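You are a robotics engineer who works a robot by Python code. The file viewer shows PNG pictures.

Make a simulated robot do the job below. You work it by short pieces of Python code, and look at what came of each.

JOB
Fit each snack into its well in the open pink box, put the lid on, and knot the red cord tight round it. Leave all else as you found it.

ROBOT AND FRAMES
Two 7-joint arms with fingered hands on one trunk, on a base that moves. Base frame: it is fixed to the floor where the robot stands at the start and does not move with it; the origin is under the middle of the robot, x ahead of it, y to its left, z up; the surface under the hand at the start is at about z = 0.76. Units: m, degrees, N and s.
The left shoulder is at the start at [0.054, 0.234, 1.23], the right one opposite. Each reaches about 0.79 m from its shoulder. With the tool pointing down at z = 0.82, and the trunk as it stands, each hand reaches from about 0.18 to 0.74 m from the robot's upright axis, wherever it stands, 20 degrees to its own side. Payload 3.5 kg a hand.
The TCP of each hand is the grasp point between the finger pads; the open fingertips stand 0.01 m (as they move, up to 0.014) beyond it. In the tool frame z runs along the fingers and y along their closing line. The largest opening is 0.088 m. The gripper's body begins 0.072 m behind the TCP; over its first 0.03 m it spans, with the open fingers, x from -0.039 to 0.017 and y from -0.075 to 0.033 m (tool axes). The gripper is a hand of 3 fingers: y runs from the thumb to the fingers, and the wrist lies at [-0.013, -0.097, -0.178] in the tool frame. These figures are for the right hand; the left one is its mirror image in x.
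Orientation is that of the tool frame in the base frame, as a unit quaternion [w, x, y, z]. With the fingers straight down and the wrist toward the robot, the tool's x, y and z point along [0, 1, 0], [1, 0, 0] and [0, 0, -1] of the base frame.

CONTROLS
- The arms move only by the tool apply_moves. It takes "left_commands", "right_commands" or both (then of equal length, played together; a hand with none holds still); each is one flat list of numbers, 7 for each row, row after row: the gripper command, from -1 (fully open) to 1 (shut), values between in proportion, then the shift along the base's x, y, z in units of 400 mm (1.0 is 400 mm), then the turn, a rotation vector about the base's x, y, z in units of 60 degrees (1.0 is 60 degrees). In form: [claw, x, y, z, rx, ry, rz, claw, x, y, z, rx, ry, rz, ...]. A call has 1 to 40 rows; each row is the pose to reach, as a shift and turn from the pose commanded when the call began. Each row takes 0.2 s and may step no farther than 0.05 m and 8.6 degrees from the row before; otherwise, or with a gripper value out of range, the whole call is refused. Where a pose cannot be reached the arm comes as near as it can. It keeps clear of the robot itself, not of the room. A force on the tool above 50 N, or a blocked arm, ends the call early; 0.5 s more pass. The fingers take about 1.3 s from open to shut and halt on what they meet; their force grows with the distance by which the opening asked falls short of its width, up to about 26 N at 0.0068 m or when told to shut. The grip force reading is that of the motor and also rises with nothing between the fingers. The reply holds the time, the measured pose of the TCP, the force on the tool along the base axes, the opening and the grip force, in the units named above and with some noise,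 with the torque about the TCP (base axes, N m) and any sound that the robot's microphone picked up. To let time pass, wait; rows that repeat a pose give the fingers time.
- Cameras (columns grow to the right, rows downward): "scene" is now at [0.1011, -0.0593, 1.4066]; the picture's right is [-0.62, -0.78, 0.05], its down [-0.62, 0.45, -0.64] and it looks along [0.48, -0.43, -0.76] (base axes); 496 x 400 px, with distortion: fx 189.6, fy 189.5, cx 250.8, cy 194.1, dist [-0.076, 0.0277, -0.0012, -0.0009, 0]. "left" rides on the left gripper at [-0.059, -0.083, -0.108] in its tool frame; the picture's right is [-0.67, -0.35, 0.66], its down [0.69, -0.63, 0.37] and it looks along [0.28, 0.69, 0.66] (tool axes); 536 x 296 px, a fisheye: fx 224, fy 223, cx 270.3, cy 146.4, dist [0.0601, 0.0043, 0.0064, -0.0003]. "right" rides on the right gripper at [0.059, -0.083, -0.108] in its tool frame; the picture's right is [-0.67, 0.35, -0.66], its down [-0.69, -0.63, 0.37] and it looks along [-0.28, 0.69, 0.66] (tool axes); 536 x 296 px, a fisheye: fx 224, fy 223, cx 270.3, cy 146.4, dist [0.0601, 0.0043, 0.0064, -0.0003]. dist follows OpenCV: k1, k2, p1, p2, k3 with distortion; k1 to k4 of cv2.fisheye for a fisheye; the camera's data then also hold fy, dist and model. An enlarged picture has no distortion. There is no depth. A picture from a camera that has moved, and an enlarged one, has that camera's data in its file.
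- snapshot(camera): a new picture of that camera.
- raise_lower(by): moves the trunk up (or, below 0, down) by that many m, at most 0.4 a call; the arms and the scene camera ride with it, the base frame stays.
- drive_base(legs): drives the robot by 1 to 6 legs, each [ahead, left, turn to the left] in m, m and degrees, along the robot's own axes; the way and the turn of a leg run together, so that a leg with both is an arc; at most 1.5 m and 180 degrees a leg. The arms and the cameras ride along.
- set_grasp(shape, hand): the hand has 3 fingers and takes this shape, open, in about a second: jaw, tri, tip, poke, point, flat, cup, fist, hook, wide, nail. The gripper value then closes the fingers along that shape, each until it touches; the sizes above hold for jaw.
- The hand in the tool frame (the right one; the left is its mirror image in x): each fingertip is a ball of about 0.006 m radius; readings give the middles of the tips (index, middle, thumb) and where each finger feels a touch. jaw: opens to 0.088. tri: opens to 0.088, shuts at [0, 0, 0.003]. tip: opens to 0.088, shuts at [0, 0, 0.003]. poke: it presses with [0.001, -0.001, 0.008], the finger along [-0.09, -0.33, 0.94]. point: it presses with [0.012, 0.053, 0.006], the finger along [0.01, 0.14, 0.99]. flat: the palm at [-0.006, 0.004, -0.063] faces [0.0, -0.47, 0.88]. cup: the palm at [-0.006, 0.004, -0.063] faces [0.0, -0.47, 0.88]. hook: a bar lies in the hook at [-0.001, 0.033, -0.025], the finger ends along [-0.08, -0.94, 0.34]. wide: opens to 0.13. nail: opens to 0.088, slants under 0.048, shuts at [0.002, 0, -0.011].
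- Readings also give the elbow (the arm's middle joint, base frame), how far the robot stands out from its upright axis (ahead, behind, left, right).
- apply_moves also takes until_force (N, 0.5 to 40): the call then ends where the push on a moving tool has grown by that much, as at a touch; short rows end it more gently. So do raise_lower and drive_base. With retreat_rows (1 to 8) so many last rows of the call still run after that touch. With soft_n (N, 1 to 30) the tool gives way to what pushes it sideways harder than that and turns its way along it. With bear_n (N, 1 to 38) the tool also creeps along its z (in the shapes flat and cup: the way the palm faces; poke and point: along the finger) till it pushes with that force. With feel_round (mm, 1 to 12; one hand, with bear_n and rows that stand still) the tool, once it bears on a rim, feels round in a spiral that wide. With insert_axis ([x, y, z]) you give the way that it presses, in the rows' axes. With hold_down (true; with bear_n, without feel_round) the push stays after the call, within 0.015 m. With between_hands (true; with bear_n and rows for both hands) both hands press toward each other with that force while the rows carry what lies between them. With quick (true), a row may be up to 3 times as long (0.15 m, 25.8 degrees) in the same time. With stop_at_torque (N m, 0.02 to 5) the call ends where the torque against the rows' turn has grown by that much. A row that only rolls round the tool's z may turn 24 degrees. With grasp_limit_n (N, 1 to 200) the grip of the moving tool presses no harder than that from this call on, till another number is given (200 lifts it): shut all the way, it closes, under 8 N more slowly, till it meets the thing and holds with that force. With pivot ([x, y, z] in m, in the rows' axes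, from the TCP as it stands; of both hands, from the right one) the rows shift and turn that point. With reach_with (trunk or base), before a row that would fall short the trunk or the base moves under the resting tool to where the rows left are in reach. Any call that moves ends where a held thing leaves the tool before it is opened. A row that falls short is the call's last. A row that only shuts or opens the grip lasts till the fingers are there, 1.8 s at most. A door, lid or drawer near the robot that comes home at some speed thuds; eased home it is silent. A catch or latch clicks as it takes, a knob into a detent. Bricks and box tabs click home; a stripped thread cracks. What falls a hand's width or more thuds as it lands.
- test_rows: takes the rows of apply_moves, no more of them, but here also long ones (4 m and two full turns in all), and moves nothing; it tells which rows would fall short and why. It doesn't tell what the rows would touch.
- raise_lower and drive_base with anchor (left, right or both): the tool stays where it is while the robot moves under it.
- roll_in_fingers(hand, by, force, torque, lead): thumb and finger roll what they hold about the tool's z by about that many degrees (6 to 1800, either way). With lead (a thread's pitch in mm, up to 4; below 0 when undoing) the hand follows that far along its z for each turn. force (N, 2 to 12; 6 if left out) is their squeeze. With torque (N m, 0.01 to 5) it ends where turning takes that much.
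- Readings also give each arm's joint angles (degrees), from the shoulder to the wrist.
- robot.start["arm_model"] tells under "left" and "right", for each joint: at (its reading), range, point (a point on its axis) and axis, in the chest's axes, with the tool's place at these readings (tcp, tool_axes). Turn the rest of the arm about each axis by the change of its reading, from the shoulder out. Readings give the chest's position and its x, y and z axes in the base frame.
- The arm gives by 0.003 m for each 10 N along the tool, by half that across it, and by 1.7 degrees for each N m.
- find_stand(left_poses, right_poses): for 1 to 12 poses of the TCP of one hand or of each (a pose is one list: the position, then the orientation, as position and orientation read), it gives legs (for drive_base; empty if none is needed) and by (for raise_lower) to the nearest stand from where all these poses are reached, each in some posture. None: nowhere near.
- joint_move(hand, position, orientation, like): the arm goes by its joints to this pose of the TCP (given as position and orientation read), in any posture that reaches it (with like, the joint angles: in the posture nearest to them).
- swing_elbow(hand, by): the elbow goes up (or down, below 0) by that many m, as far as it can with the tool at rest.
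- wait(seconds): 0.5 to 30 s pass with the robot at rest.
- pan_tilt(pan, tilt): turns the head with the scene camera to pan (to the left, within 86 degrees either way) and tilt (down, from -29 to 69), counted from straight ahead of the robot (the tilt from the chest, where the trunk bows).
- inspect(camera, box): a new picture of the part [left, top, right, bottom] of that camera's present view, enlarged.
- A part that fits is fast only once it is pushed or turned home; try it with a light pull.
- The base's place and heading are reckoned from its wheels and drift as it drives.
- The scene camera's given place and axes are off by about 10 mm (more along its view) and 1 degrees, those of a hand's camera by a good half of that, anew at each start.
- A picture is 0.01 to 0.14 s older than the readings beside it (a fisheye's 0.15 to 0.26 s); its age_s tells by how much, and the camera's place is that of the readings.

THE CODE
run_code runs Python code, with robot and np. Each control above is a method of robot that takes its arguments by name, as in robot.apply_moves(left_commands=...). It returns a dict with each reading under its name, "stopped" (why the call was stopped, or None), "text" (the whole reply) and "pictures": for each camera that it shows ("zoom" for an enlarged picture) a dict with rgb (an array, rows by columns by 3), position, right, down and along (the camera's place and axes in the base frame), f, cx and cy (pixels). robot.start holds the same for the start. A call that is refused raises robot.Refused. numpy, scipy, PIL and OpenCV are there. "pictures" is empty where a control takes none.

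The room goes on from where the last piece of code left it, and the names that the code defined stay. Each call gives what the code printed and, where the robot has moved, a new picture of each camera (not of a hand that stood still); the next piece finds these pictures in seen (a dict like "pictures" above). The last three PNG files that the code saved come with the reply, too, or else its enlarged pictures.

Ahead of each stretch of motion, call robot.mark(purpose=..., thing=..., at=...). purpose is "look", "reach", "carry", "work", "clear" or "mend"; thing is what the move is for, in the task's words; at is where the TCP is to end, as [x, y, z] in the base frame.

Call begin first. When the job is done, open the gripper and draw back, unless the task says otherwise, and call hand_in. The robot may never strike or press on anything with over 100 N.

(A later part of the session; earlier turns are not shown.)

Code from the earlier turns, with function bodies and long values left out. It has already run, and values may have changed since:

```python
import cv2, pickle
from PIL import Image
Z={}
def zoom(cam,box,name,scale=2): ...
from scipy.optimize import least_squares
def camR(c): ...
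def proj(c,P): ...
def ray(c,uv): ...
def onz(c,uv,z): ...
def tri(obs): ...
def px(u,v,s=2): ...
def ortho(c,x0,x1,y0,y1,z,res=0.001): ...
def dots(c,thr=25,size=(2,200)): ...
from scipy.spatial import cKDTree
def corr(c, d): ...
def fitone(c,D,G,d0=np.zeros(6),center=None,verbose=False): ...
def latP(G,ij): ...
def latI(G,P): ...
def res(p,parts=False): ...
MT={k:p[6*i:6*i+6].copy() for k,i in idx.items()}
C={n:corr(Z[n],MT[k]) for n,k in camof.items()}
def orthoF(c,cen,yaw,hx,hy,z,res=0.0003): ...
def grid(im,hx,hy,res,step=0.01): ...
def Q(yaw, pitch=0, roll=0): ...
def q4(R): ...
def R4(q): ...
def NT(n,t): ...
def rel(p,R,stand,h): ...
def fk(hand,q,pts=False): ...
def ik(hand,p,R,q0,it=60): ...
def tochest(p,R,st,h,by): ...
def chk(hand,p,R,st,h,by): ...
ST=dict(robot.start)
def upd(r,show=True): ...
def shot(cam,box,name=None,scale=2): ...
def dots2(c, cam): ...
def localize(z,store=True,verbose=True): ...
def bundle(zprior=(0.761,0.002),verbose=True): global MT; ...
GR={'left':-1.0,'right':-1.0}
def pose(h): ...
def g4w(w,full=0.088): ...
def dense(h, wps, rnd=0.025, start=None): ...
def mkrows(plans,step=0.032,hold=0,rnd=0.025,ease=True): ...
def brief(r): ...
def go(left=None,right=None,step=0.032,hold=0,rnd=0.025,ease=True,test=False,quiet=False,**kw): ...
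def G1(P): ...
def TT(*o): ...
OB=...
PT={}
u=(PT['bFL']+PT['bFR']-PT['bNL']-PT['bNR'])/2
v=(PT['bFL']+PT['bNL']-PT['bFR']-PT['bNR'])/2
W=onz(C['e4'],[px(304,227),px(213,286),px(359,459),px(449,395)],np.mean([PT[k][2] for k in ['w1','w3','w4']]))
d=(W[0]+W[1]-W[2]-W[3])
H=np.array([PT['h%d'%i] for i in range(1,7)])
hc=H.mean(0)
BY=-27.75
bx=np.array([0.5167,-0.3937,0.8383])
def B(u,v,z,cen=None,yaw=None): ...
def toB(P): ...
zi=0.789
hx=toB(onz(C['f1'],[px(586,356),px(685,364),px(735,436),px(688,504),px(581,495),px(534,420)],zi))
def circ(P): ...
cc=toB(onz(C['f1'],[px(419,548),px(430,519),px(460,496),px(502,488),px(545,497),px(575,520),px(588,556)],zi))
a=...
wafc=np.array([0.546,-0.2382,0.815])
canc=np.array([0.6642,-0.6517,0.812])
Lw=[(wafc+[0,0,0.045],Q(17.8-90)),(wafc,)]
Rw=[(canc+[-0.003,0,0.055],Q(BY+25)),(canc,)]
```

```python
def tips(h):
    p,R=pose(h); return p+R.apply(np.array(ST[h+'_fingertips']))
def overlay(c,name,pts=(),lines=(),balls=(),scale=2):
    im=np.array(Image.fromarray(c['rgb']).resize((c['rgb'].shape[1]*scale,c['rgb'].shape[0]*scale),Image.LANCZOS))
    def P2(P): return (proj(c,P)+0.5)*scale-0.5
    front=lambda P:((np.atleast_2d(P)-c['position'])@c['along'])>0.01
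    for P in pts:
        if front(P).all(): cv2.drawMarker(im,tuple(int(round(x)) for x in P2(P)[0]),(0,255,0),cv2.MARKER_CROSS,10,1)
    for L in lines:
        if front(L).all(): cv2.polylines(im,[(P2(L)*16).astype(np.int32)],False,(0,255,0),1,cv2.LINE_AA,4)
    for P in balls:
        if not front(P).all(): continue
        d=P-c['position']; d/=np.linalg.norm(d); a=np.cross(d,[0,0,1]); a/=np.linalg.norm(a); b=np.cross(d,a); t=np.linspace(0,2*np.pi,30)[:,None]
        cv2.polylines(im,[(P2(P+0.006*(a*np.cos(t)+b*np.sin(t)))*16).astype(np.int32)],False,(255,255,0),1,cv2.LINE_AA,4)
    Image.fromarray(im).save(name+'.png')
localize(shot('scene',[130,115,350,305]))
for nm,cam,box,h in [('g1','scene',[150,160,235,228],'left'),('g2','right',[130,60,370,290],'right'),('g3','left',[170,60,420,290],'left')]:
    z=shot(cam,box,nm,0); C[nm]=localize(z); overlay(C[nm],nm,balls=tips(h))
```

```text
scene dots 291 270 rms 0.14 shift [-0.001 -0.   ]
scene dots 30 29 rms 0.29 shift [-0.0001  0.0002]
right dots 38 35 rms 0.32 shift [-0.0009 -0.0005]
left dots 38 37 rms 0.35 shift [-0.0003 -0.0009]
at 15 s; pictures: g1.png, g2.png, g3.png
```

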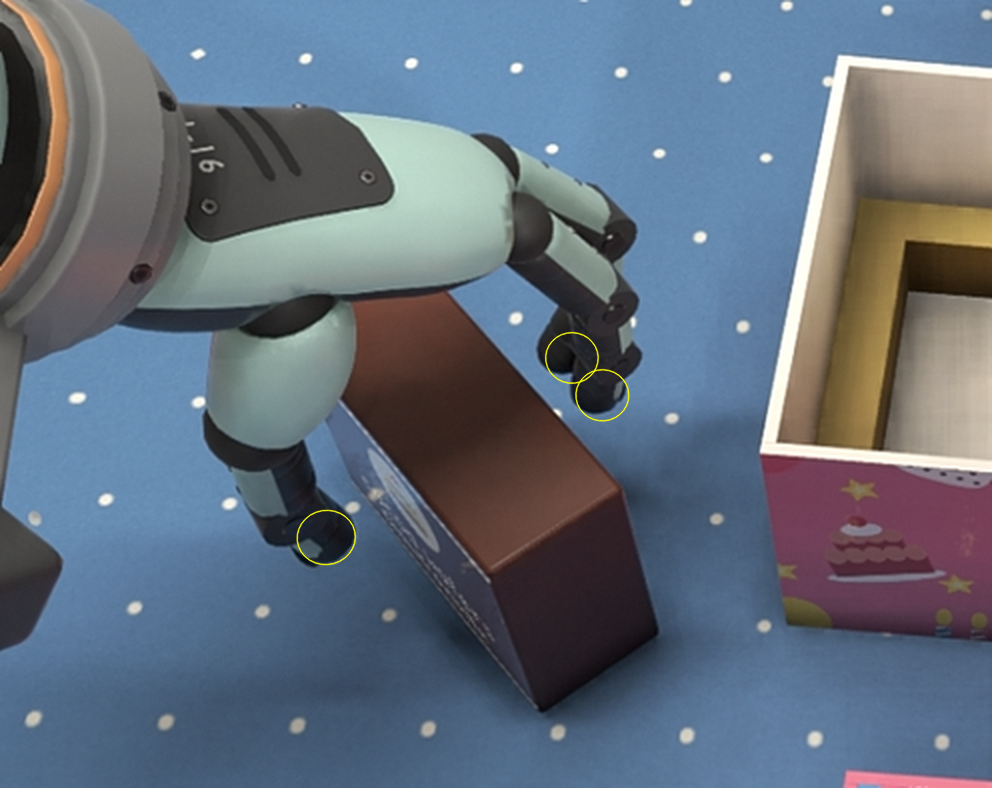

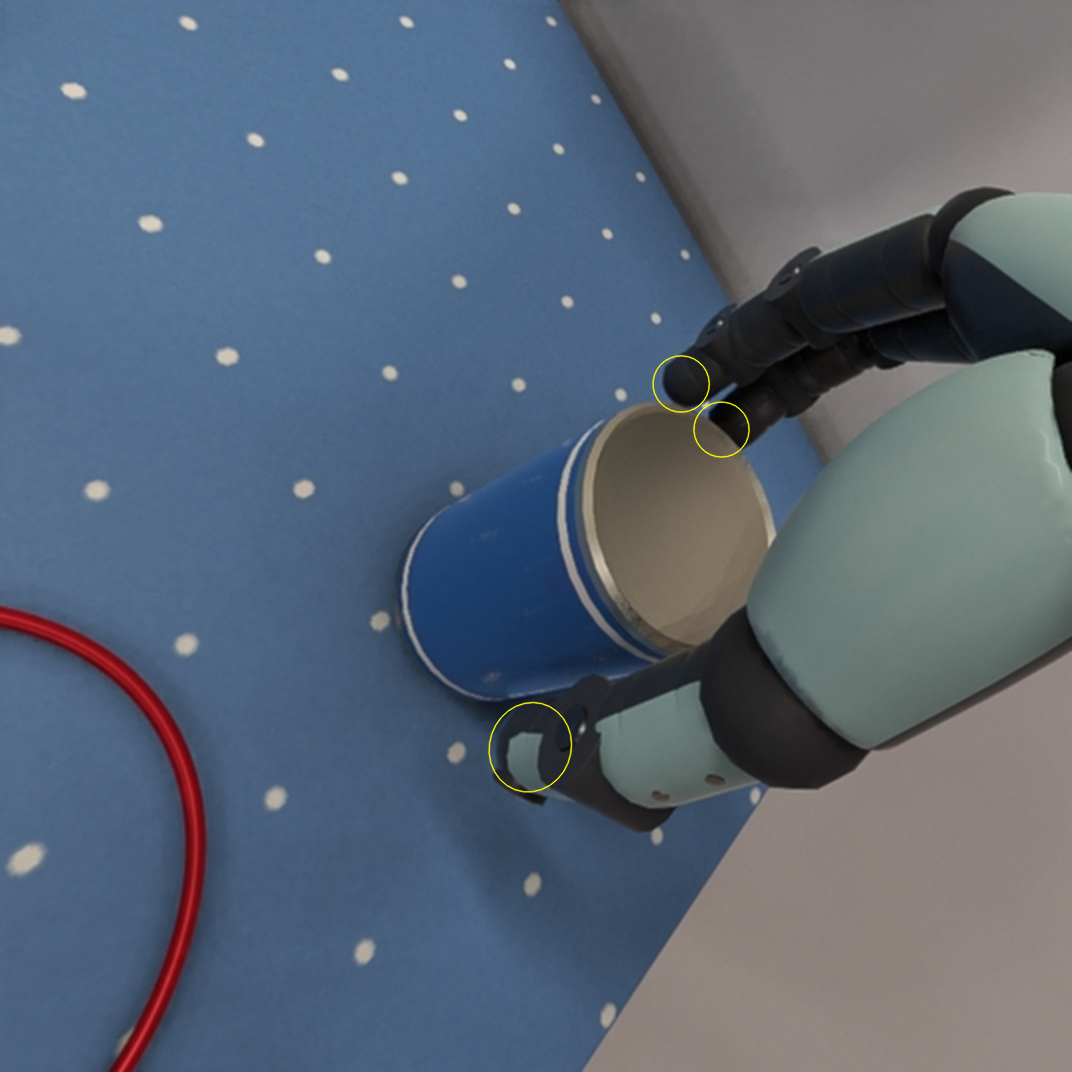

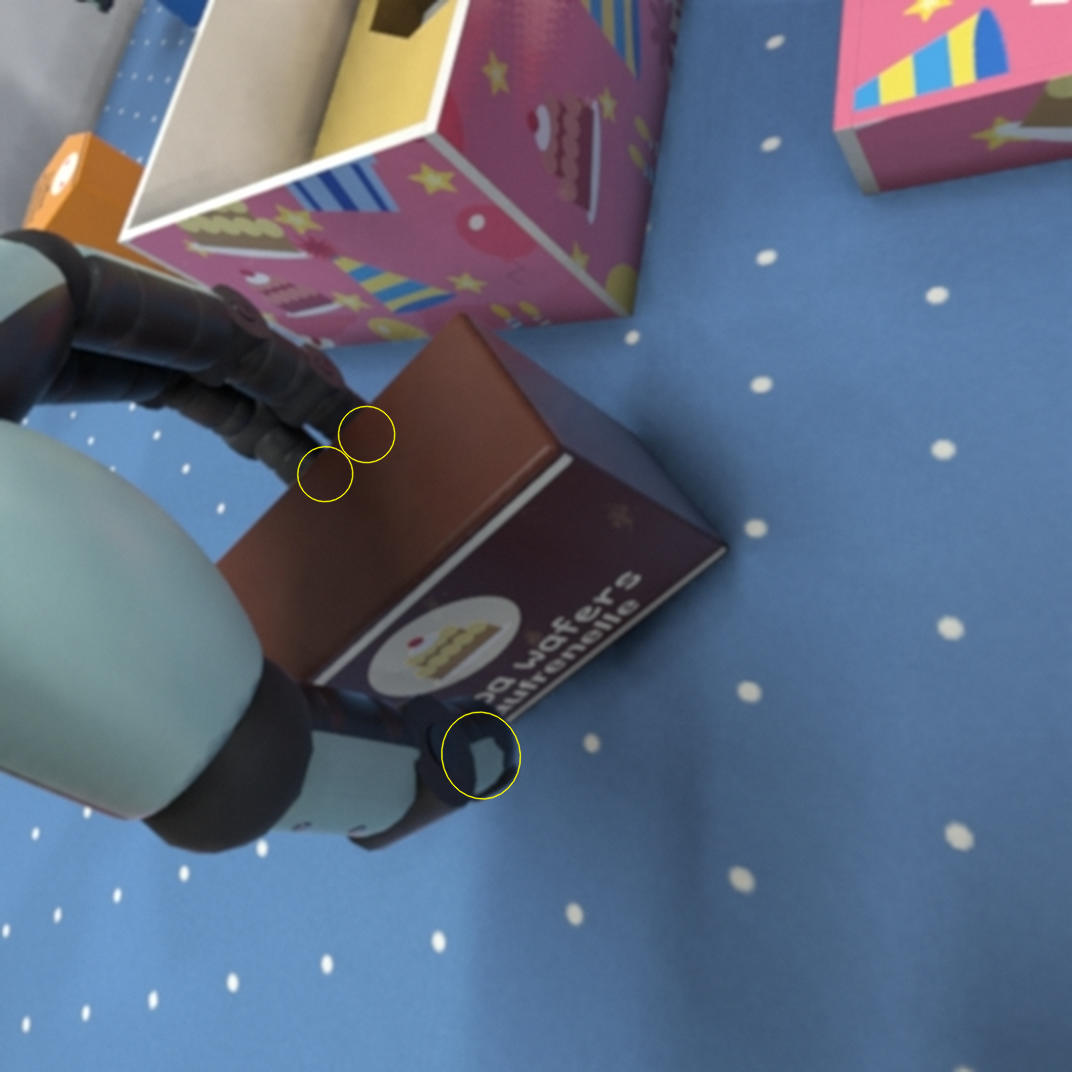

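```python
def grip(left=None,right=None,n=1,dl=(0,0,0),dr=(0,0,0),quiet=False,**kw):
    args={}
    for h,g,d in (('left',left,dl),('right',right,dr)):
        if g is not None: args[h+'_commands']=[float(g),*[float(x)/0.4 for x in d],0,0,0]*n
    r=upd(robot.apply_moves(**args,**kw),False)
    for h,g in (('left',left),('right',right)):
        if g is not None: GR[h]=float(g)
    if not quiet: brief(r)
    return r
a=[GR['left'],0,-0.001/0.4,0.005/0.4,0,0,0, 1,0,-0.001/0.4,0.005/0.4,0,0,0]
b=[GR['right'],-0.001/0.4,0.001/0.4,0.002/0.4,0,0,0, 1,-0.001/0.4,0.001/0.4,0.002/0.4,0,0,0]
r=upd(robot.apply_moves(left_commands=a,right_commands=b,grasp_limit_n=10)); GR.update(left=1.0,right=1.0)
```

```text
t: 17.4
left_position: [0.5447, -0.237, 0.8177]
left_orientation: [0.001, 0.988, 0.155, 0.0]
left_force: [-0.8, 0.0, 0.2]
left_torque: [-0.03, 0.04, 0.01]
left_gripper_width: 0.0294
left_finger_force: 10.2
left_shape: jaw
left_fingertips: [[-0.0044, 0.0187, 0.0034], [0.0089, 0.0197, 0.0023], [0.0, -0.0224, 0.0019]]
left_touch: [[-0.0042, 0.0158, 0.0034], [0.0093, 0.0153, 0.0031], [0.0, -0.018, 0.002]]
left_joint angles: [74.1, 50.7, -56.8, 110.6, 87.4, -70.1, 32.1]
left_elbow: [0.462, 0.1411, 0.9764]
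right_position: [0.6661, -0.6521, 0.8132]
right_orientation: [-0.002, 0.725, 0.689, 0.0]
right_force: [-0.6, 0.4, -0.5]
right_torque: [-0.05, 0.0, 0.0]
right_gripper_width: 0.0365
right_finger_force: 8.0
right_shape: jaw
right_fingertips: [[0.0061, 0.0241, 0.0037], [-0.0096, 0.0226, 0.0033], [0.0002, -0.0247, 0.0022]]
right_touch: [[0.0047, 0.0197, 0.0027], [-0.0073, 0.0192, 0.0036], [0.0, -0.0205, 0.0015]]
right_joint angles: [66.9, 52.6, -31.4, 63.5, 80.0, -73.0, 26.9]
right_elbow: [0.2773, -0.6471, 0.9617]
left joints allow a turn about the tool's z of: [110.0, -90.0]
right joints allow a turn about the tool's z of: [90.0, -40.0]
trunk travel left (down, up): [-0.137, 0.318]
robot x, y, heading: [0.0287, -0.1719, -11.8]
stands out: [0.771, 0.261, 0.458, 0.489]
chest position: [0.0848, -0.1848, 1.0534]
chest axes: [[0.9445, -0.1951, -0.2643], [0.2025, 0.9793, 0.0006], [0.2587, -0.054, 0.9644]]
head pan, tilt: [-14.1, 40.1]
at 17 s; pictures: scene, right, left
```

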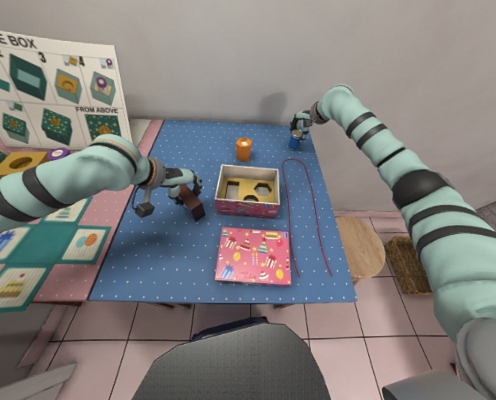

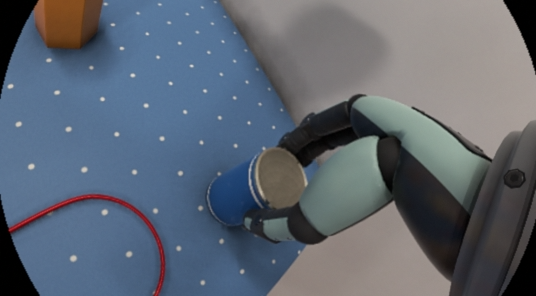

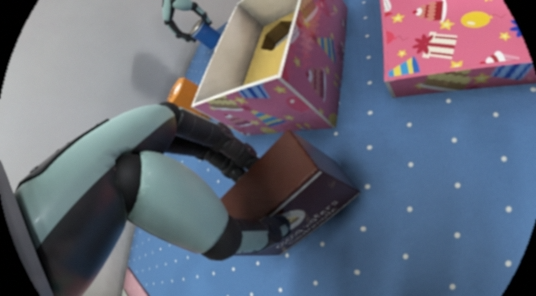

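```python
pl,_=pose('left'); pr,_=pose('right')
wellW=B(0,0.045,0.912)
Lw=[(pl+[0,0,0.10],),(wellW+[0,0,0.006],Q(BY-90)),(wellW+[0,0,-0.012],)]
Rw=[(pr+[-0.01,0,0.05],),(B(0.03,-0.17,0.92),Q(BY+55))]
go(Lw,Rw,test=True)
robot.mark(purpose='carry',thing='wafer box',at=[float(x) for x in B(0,0.045,0.835)])
r=go(Lw,Rw,step=0.026)
```

```text
14 rows: every row is in reach
left fingertips at the last pose, as now bent (base frame): [[0.525, -0.369, 0.897], [0.537, -0.377, 0.897], [0.548, -0.335, 0.898]]
right fingertips at the last pose, as now bent (base frame): [[0.481, -0.541, 0.917], [0.487, -0.554, 0.917], [0.44, -0.568, 0.918]]
left [ 0.547  -0.2425  0.9143] yaw/pitch/roll [-74.7  -0.    0. ] F [0.3, -0.4, -0.8] T [0.01, -0.02, 0.0] w 0.0114 gf 0.0 q [86.2, 53.5, -54.0, 109.7, 103.6, -77.5, 33.1]
right [ 0.6233 -0.6364  0.8715] yaw/pitch/roll [ 2.4  0.2 -0.2] F [-0.3, 1.0, -1.3] T [-0.03, 0.01, 0.0] w 0.0343 gf 9.7 q [64.2, 61.8, -28.2, 80.2, 88.8, -81.9, 32.7]
t 19.2 stopped stopped in row 7 (left hand): the held thing left the tool; the commanded pose is now the measured one ['right_touch: [[0.0061, 0.0196, 0.0042], [-0.0083, 0.0193, 0.0028], [0.0, -0.0204, 0.0028]]', "left joints allow a turn about the tool's z of: [80.0, -140.0]", "right joints allow a turn about the tool's z of: [110.0, -60.0]", 'heard: thud', 'stopped in row 7 (left hand): the held thing left the tool; the commanded pose is now the measured one']
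at 20 s; pictures: scene, right, left
```

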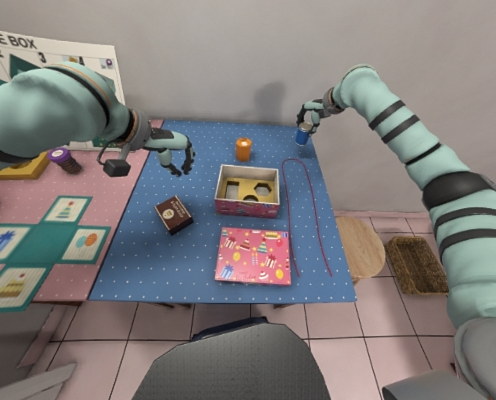

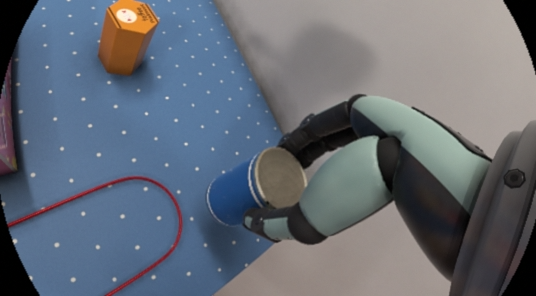

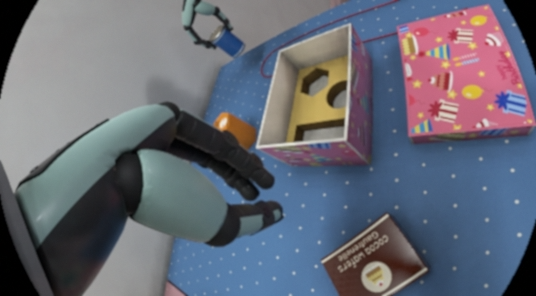

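```python
print(r['text'])
for nm,cam,box,h in [('g1','scene',[135,175,220,243],'left'),('g2','right',[130,60,370,290],'right'),('g3','left',[200,100,460,296],'left')]:
    z=shot(cam,box,nm,0); C[nm]=localize(z); overlay(C[nm],nm,balls=tips(h))
```

```text
t: 19.2
left_position: [0.547, -0.2425, 0.9143]
left_orientation: [0.0, 0.991, 0.133, 0.0]
left_force: [0.3, -0.4, -0.8]
left_torque: [0.01, -0.02, 0.0]
left_gripper_width: 0.0114
left_finger_force: 0.0
left_shape: jaw
left_fingertips: [[-0.0046, 0.0104, 0.0034], [0.0092, 0.0114, 0.003], [0.0, -0.0114, 0.0023]]
left_joint angles: [86.2, 53.5, -54.0, 109.7, 103.6, -77.5, 33.1]
left_elbow: [0.4751, 0.131, 1.0347]
right_position: [0.6233, -0.6364, 0.8715]
right_orientation: [0.003, 0.692, 0.722, 0.0]
right_force: [-0.3, 1.0, -1.3]
right_torque: [-0.03, 0.01, 0.0]
right_gripper_width: 0.0343
right_finger_force: 9.7
right_shape: jaw
right_fingertips: [[0.0049, 0.0235, 0.0045], [-0.0104, 0.0221, 0.003], [0.0002, -0.0247, 0.0022]]
right_touch: [[0.0061, 0.0196, 0.0042], [-0.0083, 0.0193, 0.0028], [0.0, -0.0204, 0.0028]]
right_joint angles: [64.2, 61.8, -28.2, 80.2, 88.8, -81.9, 32.7]
right_elbow: [0.245, -0.6789, 0.9846]
left joints allow a turn about the tool's z of: [80.0, -140.0]
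right joints allow a turn about the tool's z of: [110.0, -60.0]
trunk travel left (down, up): [-0.139, 0.316]
robot x, y, heading: [0.0287, -0.1719, -11.8]
stands out: [0.728, 0.261, 0.454, 0.525]
chest position: [0.0868, -0.1827, 1.0527]
chest axes: [[0.9443, -0.1954, -0.2649], [0.2026, 0.9793, -0.0001], [0.2594, -0.0536, 0.9643]]
head pan, tilt: [-14.1, 40.1]
heard: thud
stopped in row 7 (left hand): the held thing left the tool; the commanded pose is now the measured one
scene dots 43 43 rms 0.3 shift [-0.0001  0.0003]
right dots 56 53 rms 0.24 shift [-0.0002  0.0012]
left dots 110 110 rms 0.24 shift [ 0.0008 -0.0017]
at 20 s; pictures: g1.png, g2.png, g3.png
```

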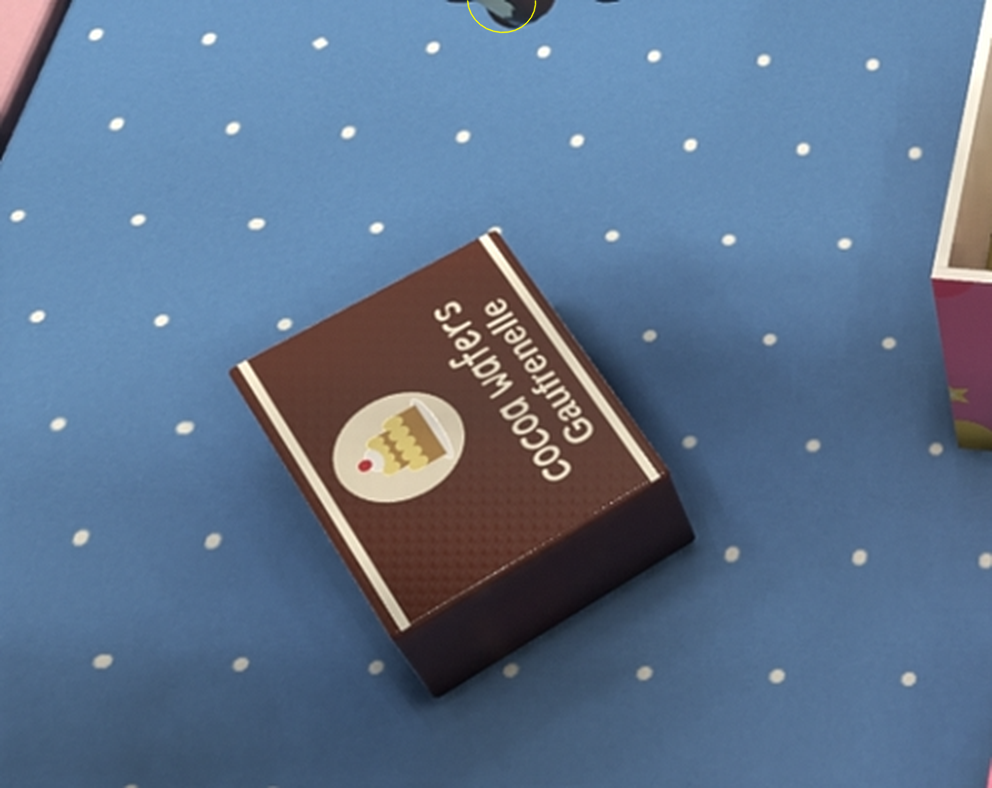

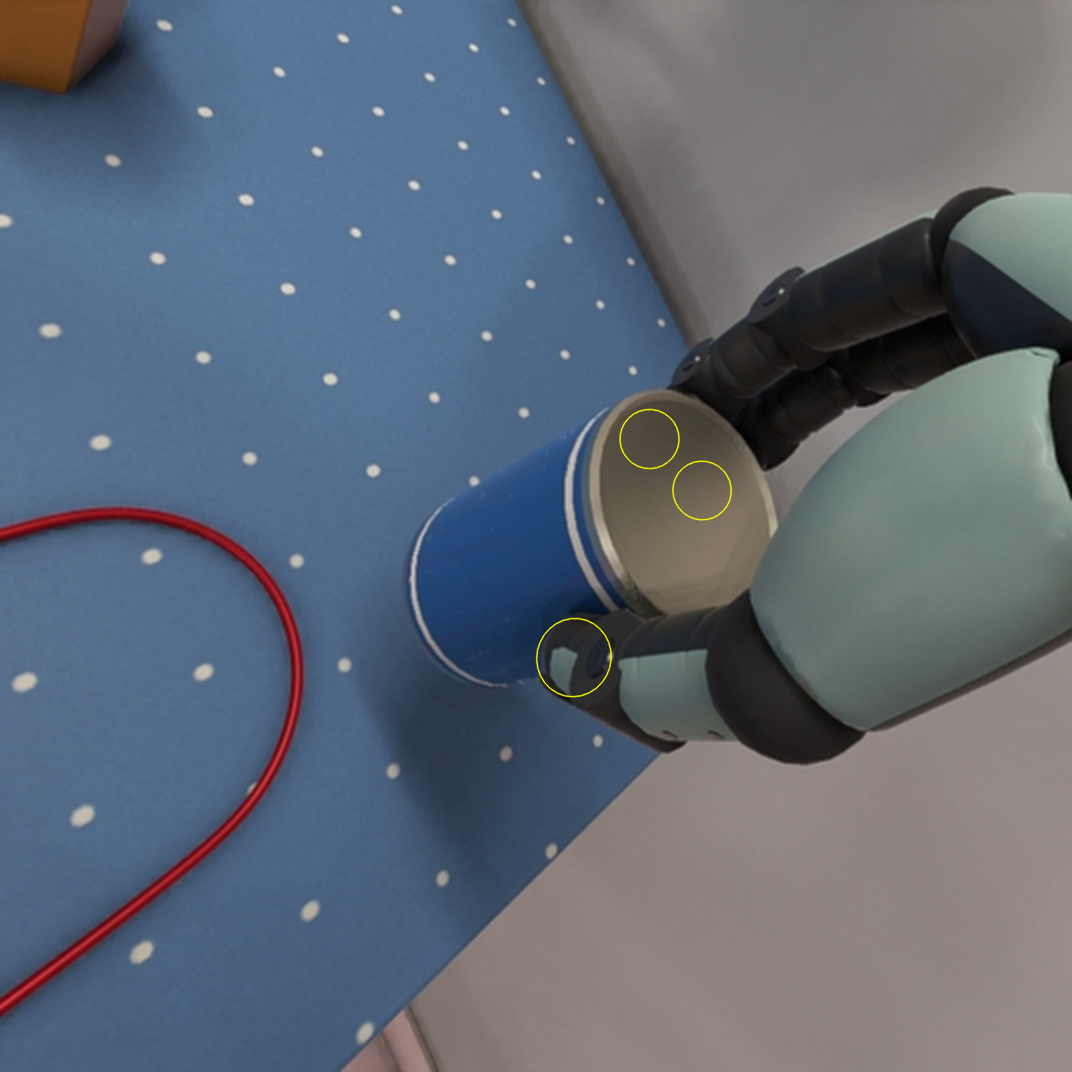

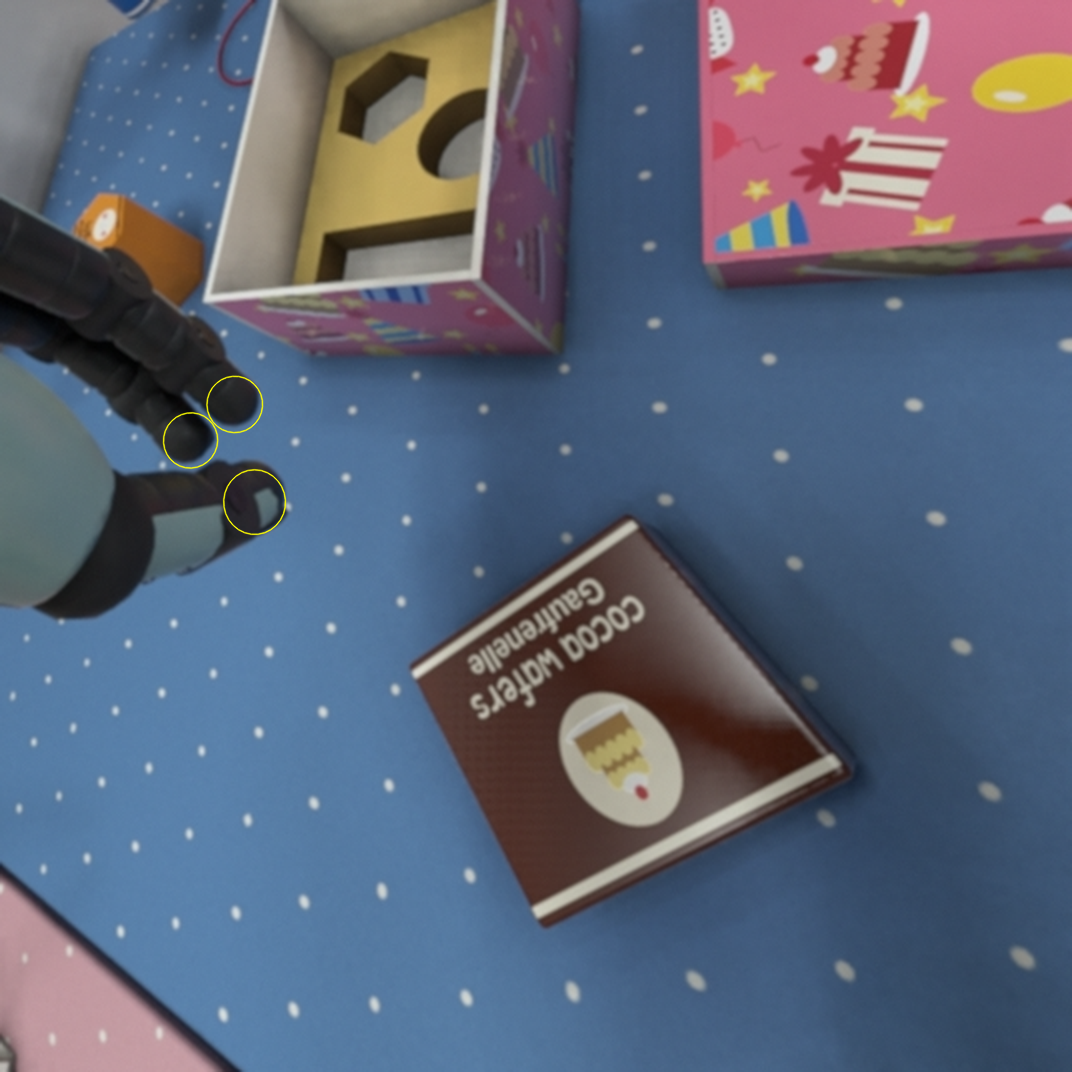

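```python
Wn=np.array([TT(a,b)[0] for a,b in [(('g1',496,231),('g3',410,666)),(('g1',667,472),('g3',632,516)),(('g1',399,633),('g3',851,770)),(('g1',229,372),('g3',545,925))]])
print(Wn,np.linalg.norm(Wn-np.roll(Wn,1,0),axis=1),Wn.mean(0))
print(onz(C['g1'],[px(496,231),px(667,472),px(399,633),px(229,372)],0.7957), onz(C['g1'],[px(437,697),px(695,538)],0.763))
print(W)
z=shot('scene',[265,95,350,163],'h1',0); C['h1']=localize(z); overlay(C['h1'],'h1',balls=tips('right'))
z=shot('left',[160,0,290,100],'h2',0); C['h2']=corr(z,MT['left']); overlay(C['h2'],'h2',balls=tips('right'))
```

```text
[[ 0.5828 -0.2095  0.7951]
 [ 0.5016 -0.2297  0.7977]
 [ 0.4855 -0.1688  0.7982]
 [ 0.5645 -0.1473  0.7977]] [0.0649 0.0837 0.0629 0.0818] [ 0.5336 -0.1888  0.7972]
[[ 0.5825 -0.2097  0.7957]
 [ 0.5031 -0.2301  0.7957]
 [ 0.487  -0.1689  0.7957]
 [ 0.566  -0.1466  0.7957]] [[ 0.4866 -0.1678  0.763 ]
 [ 0.503  -0.2305  0.763 ]]
[[ 0.5901 -0.2416  0.8275]
 [ 0.5799 -0.2099  0.8275]
 [ 0.5023 -0.2355  0.8275]
 [ 0.5118 -0.266   0.8275]]
scene dots 36 35 rms 0.13 shift [-0.0001  0.    ]
at 20 s; pictures: h1.png, h2.png
```

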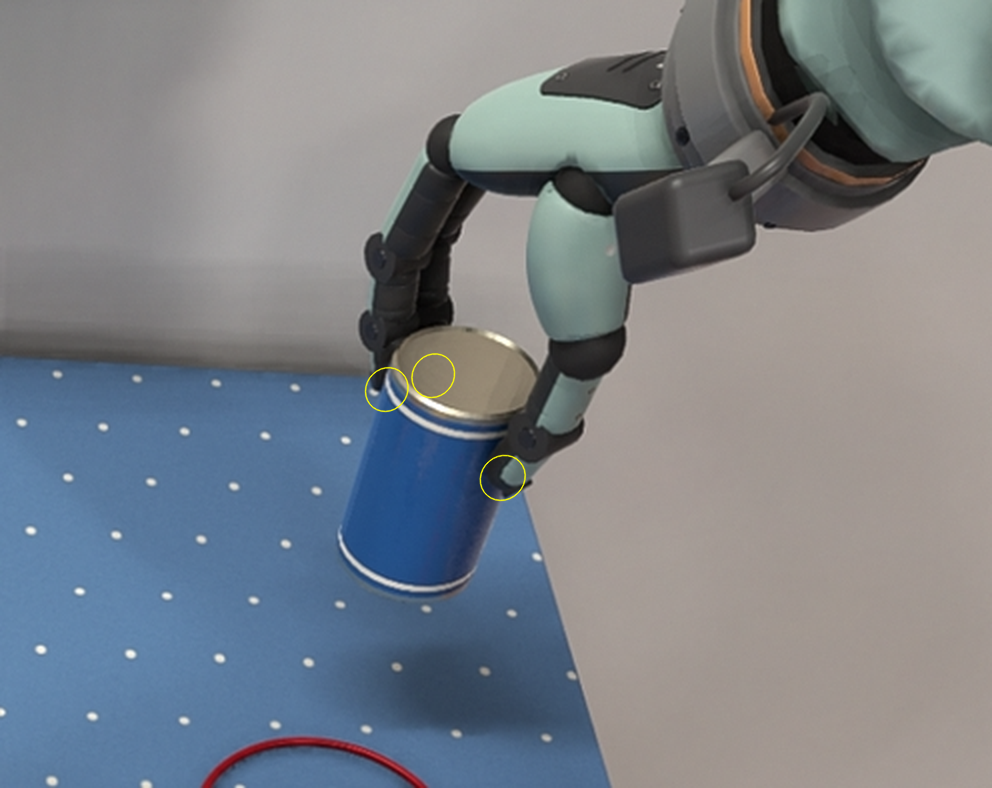

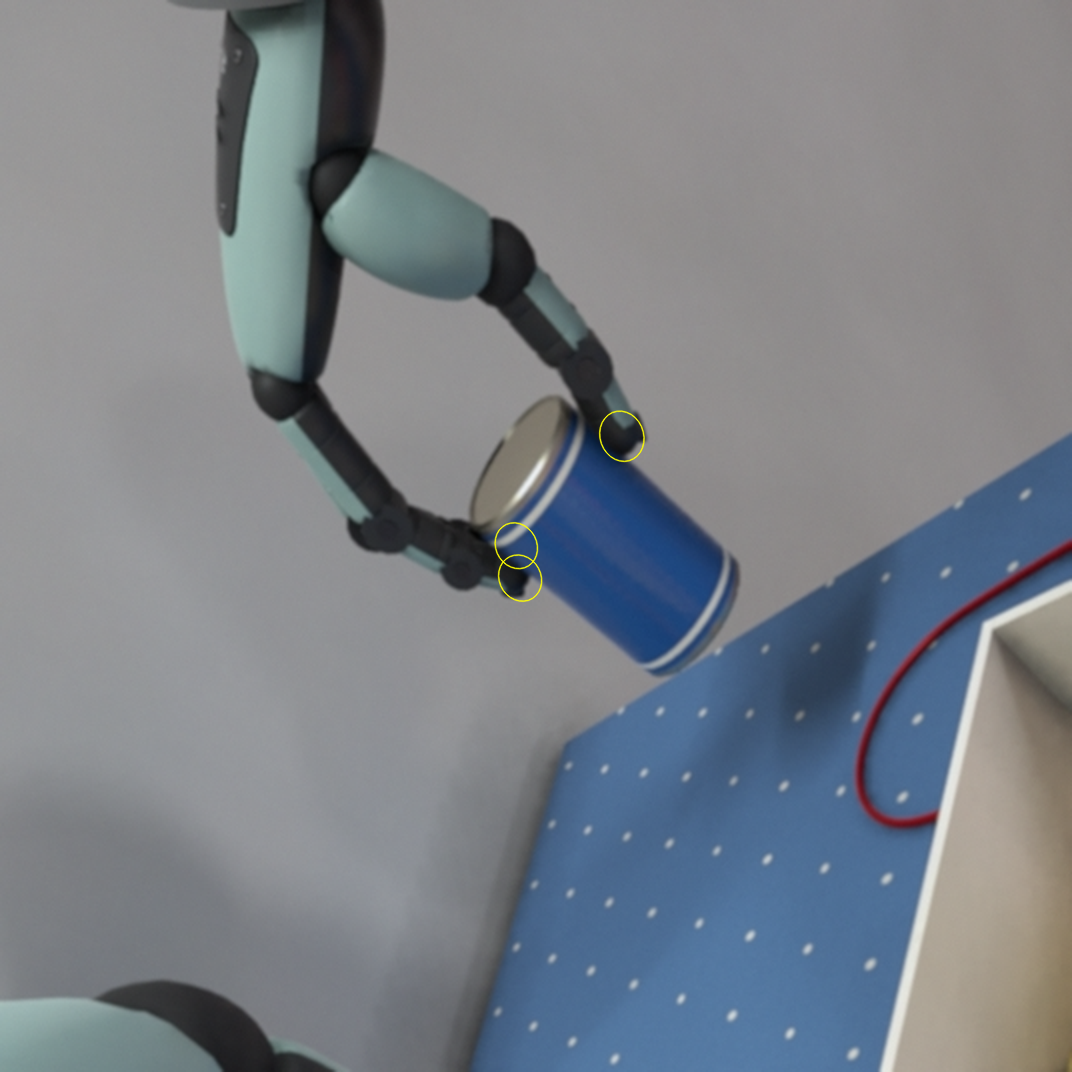

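```python
pr,_=pose('right')
cw=B(-0.0229,-0.0101,0.895)
Rw=[(B(0.08,-0.11,0.92),Q(BY+45)),(cw+[0,0,0.018],Q(BY+60)),(cw,)]
go(None,Rw,test=True)
robot.mark(purpose='carry',thing='can',at=[float(x) for x in B(-0.0229,-0.0101,0.828)])
r=go(None,Rw,step=0.025)
```

```text
13 rows: every row is in reach
right fingertips at the last pose, as now bent (base frame): [[0.509, -0.374, 0.893], [0.515, -0.388, 0.894], [0.47, -0.404, 0.895]]
left [ 0.5461 -0.2423  0.9141] yaw/pitch/roll [-74.7  -0.    0. ] F [-0.5, 0.0, 0.0] T [0.04, 0.0, -0.02] w 0.0 gf 10.0 q [86.0, 53.4, -54.1, 109.7, 103.4, -77.4, 33.0]
right [ 0.4914 -0.3909  0.8973] yaw/pitch/roll [31.8 -0.  -0.2] F [0.3, 0.2, -0.7] T [-0.04, 0.02, 0.02] w 0.0341 gf 9.9 q [66.2, 60.7, -36.1, 124.6, 95.3, -91.0, 54.6]
t 23.2 stopped None ['right_touch: [[0.0044, 0.0199, 0.0042], [-0.0066, 0.0187, 0.0037], [0.0003, -0.0213, 0.003]]', "right joints allow a turn about the tool's z of: [80.0, -100.0]"]
at 23 s; pictures: scene, right, left
```

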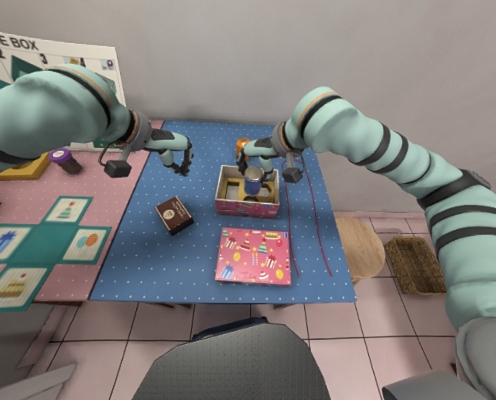

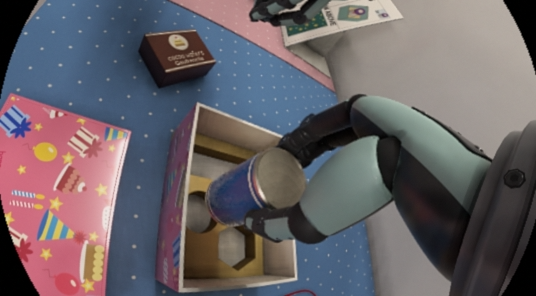

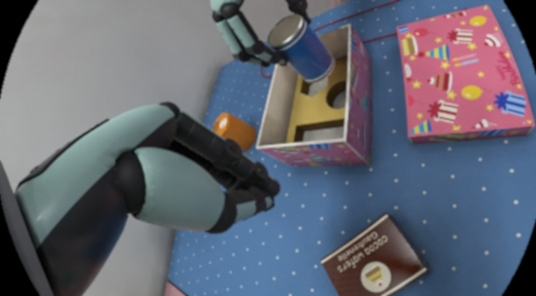

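```python
def refresh(views):
    # localize on a wide zoom, and use that pose correction for the narrow zoom
    out={}
    for nm,cam,wide,box in views:
        zw=shot(cam,wide); cw_=localize(zw); z=shot(cam,box,nm,0); c=dict(z)
        dR=camR(cw_)@camR(zw).T; Rn=dR@camR(z); c['right'],c['down'],c['along']=Rn.T; c['position']=z['position']+cw_['position']-zw['position']
        C[nm]=c
def circle3(cen,ax,r,n=60):
    ax=np.array(ax,float); ax/=np.linalg.norm(ax); a=np.cross(ax,[1,0,0]); a/=np.linalg.norm(a); b=np.cross(ax,a); t=np.linspace(0,2*np.pi,n)[:,None]
    return cen+r*(a*np.cos(t)+b*np.sin(t))
refresh([('i1','scene',[130,115,350,305],[212,150,297,218]),('i2','right',[60,20,330,296],[165,120,320,275]),('i3','left',[200,10,460,296],[255,5,375,125])])
for n in ['i1','i2','i3']: overlay(C[n],n,lines=[circle3(B(-0.0229,-0.0101,0.789),[0,0,1],0.0219)])
```

```text
scene dots 240 225 rms 0.16 shift [-0.001  0.   ]
right dots 120 120 rms 0.21 shift [0.0001 0.0002]
left dots 136 136 rms 0.19 shift [ 0.0008 -0.0021]
at 23 s; pictures: i1.png, i2.png, i3.png
```

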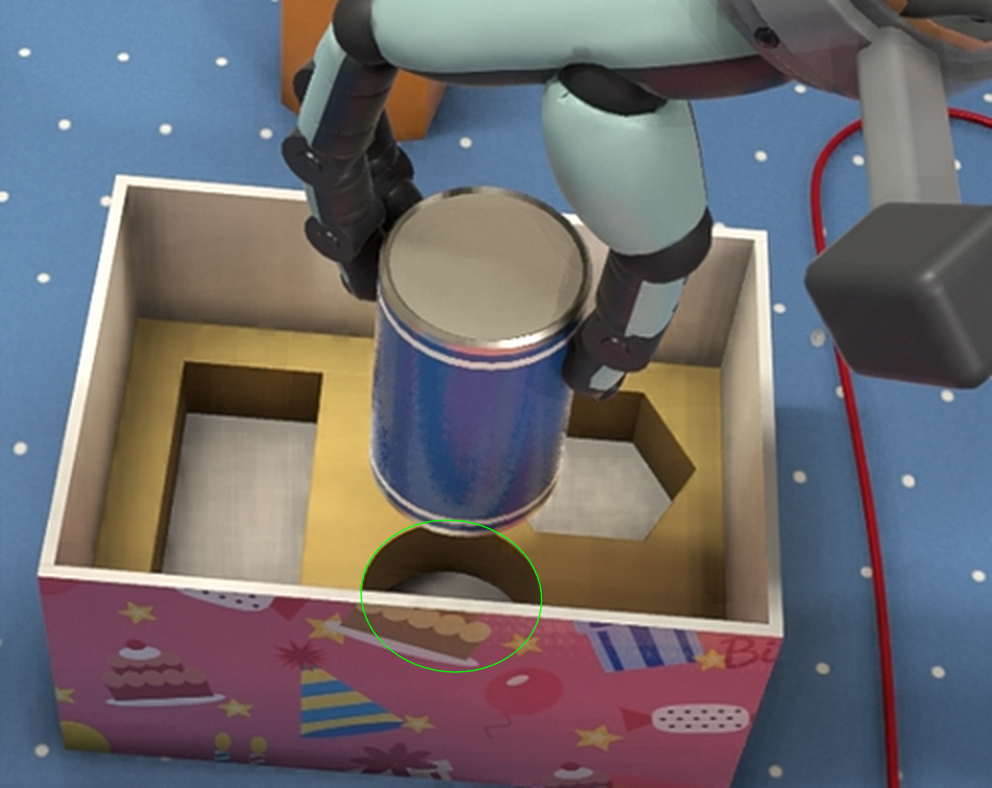

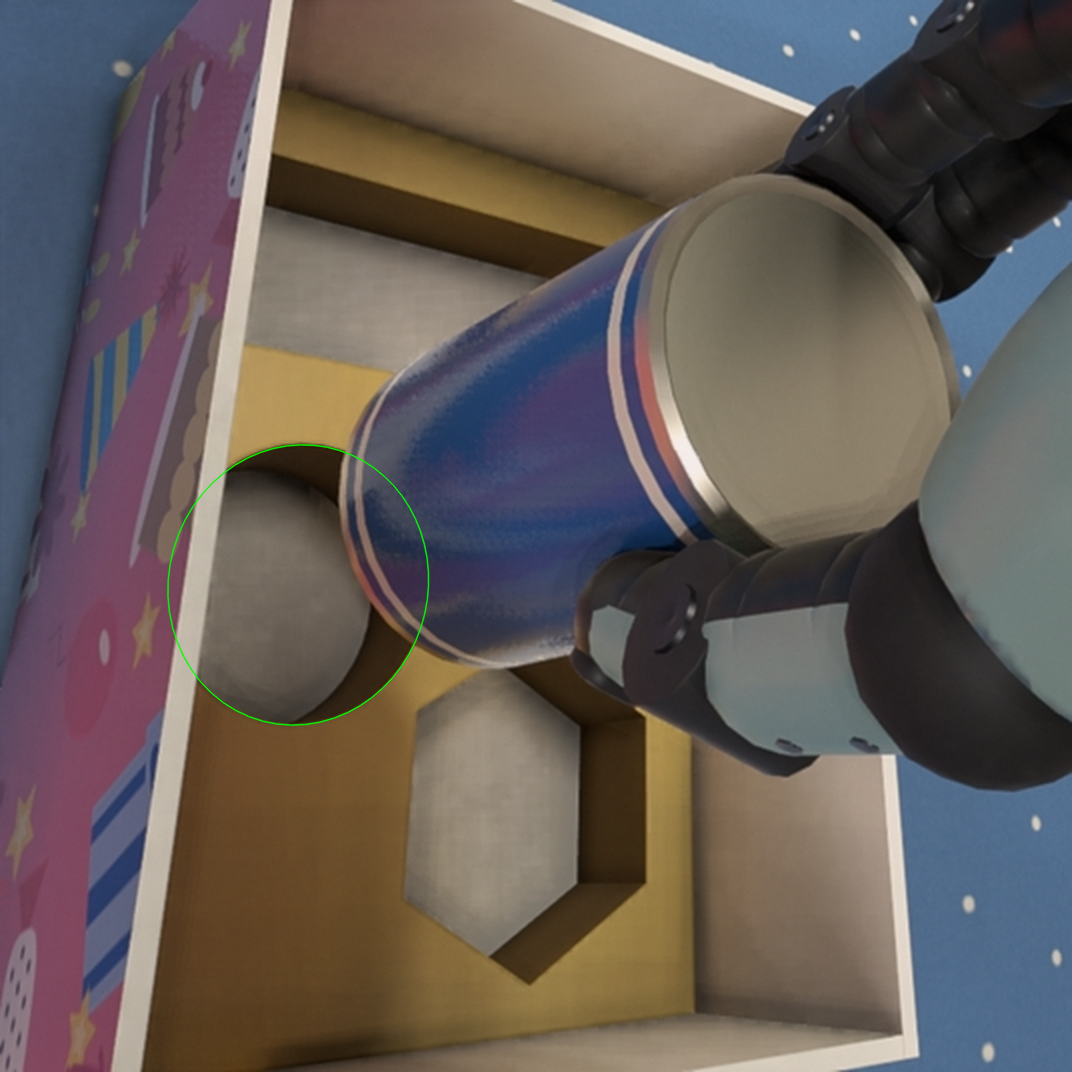

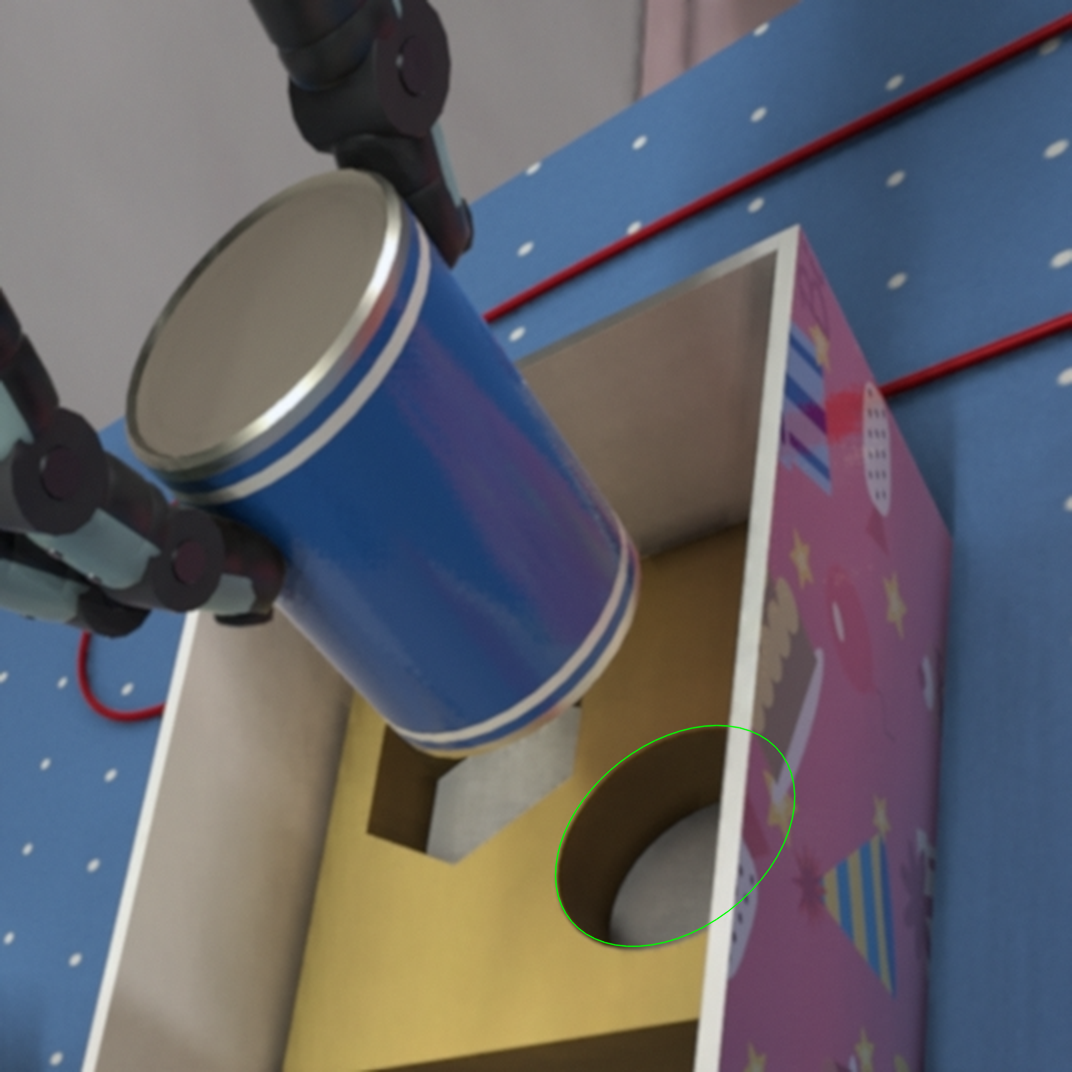

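```python
top={'i1':[(380,302),(400,333),(440,357),(490,365),(540,357),(565,343)],'i2':[(655,222),(622,290),(614,350),(625,430),(655,490),(690,538)],'i3':[(420,240),(420,285),(392,350),(340,418),(280,468),(220,495)]}
bot={'i1':[(374,465),(392,495),(425,516),(465,523),(510,515),(545,493)],'i2':[(385,392),(360,455),(357,510),(378,578),(420,630),(470,660)],'i3':[(623,545),(618,600),(580,660),(520,712),(460,737),(410,738)]}
def fcan(p):
    cen=p[:3]; ax=np.r_[p[3:5],1]; ax/=np.linalg.norm(ax); r=[]
    for S,c0 in ((top,cen+ax*p[6]),(bot,cen)):
        for n,L in S.items():
            q=(proj(C[n],circle3(c0,ax,p[5],720))+0.5)*2-0.5
            r+=list(cKDTree(q).query(np.array(L,float))[0])
    return np.array(r)
s=least_squares(fcan,np.r_[B(-0.0229,-0.0101,0.85),0,0,0.0208,0.054],x_scale=[1e-3]*3+[0.02]*2+[1e-3]*2,diff_step=None); p=s.x
print(p,np.abs(s.fun).mean(),np.abs(s.fun).max()); ax=np.r_[p[3:5],1]; ax/=np.linalg.norm(ax)
canb=p[:3]-ax*0.004; print('bottom',canb,toB(canb),'tilt deg',np.degrees(ax[:2]))
```

```text
[ 0.4913 -0.3905  0.8529 -0.0103  0.0162  0.0212  0.0545] 2.8926264368957337 8.107800445795004
bottom [ 0.4913 -0.3905  0.8489] [[-0.0239 -0.009   0.8489]] tilt deg [-0.5909  0.9271]
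at 23 s; pictures: none, as the robot has not moved
```

```python
def dB(du,dv,dz=0): return B(du,dv,dz)-B(0,0,0)
pr,Rr=pose('right')
tgt=pr+dB(0.001,-0.0011,-0.053)
r=go(None,[(pr+dB(0.001,-0.0011,-0.02),),(tgt,)],step=0.018)
pr2,_=pose('right')
r=go(None,[(pr2+[0,0,-0.033],)],step=0.004,ease=False,until_force=3)
```

```text
left [ 0.546  -0.2422  0.9143] yaw/pitch/roll [-74.7   0.    0.1] F [-0.4, -0.8, 0.1] T [0.02, 0.0, -0.03] w 0.0 gf 10.6 q [86.3, 53.5, -54.1, 109.8, 103.6, -77.5, 33.1]
right [ 0.4913 -0.3921  0.8429] yaw/pitch/roll [31.8 -0.  -0.2] F [-0.1, 0.2, -0.5] T [0.01, -0.01, 0.0] w 0.0338 gf 10.1 q [58.3, 57.8, -36.8, 124.4, 86.0, -87.3, 50.8]
t 24.4 stopped None ['right_touch: [[0.005, 0.0202, 0.0042], [-0.0066, 0.0196, 0.0032], [0.0005, -0.0211, 0.0028]]', "right joints allow a turn about the tool's z of: [70.0, -110.0]"]
left [ 0.546  -0.2423  0.914 ] yaw/pitch/roll [-74.7  -0.    0. ] F [0.5, -0.3, -0.3] T [0.01, -0.04, -0.03] w 0.0 gf 10.0 q [86.2, 53.5, -54.1, 109.7, 103.6, -77.5, 33.1]
right [ 0.492  -0.3924  0.817 ] yaw/pitch/roll [31.9 -0.  -0.2] F [0.6, 0.1, -0.1] T [0.01, 0.01, -0.01] w 0.0346 gf 9.8 q [54.9, 56.3, -37.8, 123.1, 81.4, -84.5, 48.1]
t 26.8 stopped stopped in row 9 (right hand): the force on the tool changed by as much as was asked; the commanded pose now lies on the row's line, as far along as the tool got ['right_touch: [[0.0047, 0.0205, 0.0032], [-0.0074, 0.0184, 0.0029], [0.0011, -0.0207, 0.002]]', "right joints allow a turn about the tool's z of: [70.0, -130.0]", "stopped in row 9 (right hand): the force on the tool changed by as much as was asked; the commanded pose now lies on the row's line, as far along as the tool got"]
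at 27 s; pictures: scene, right
```

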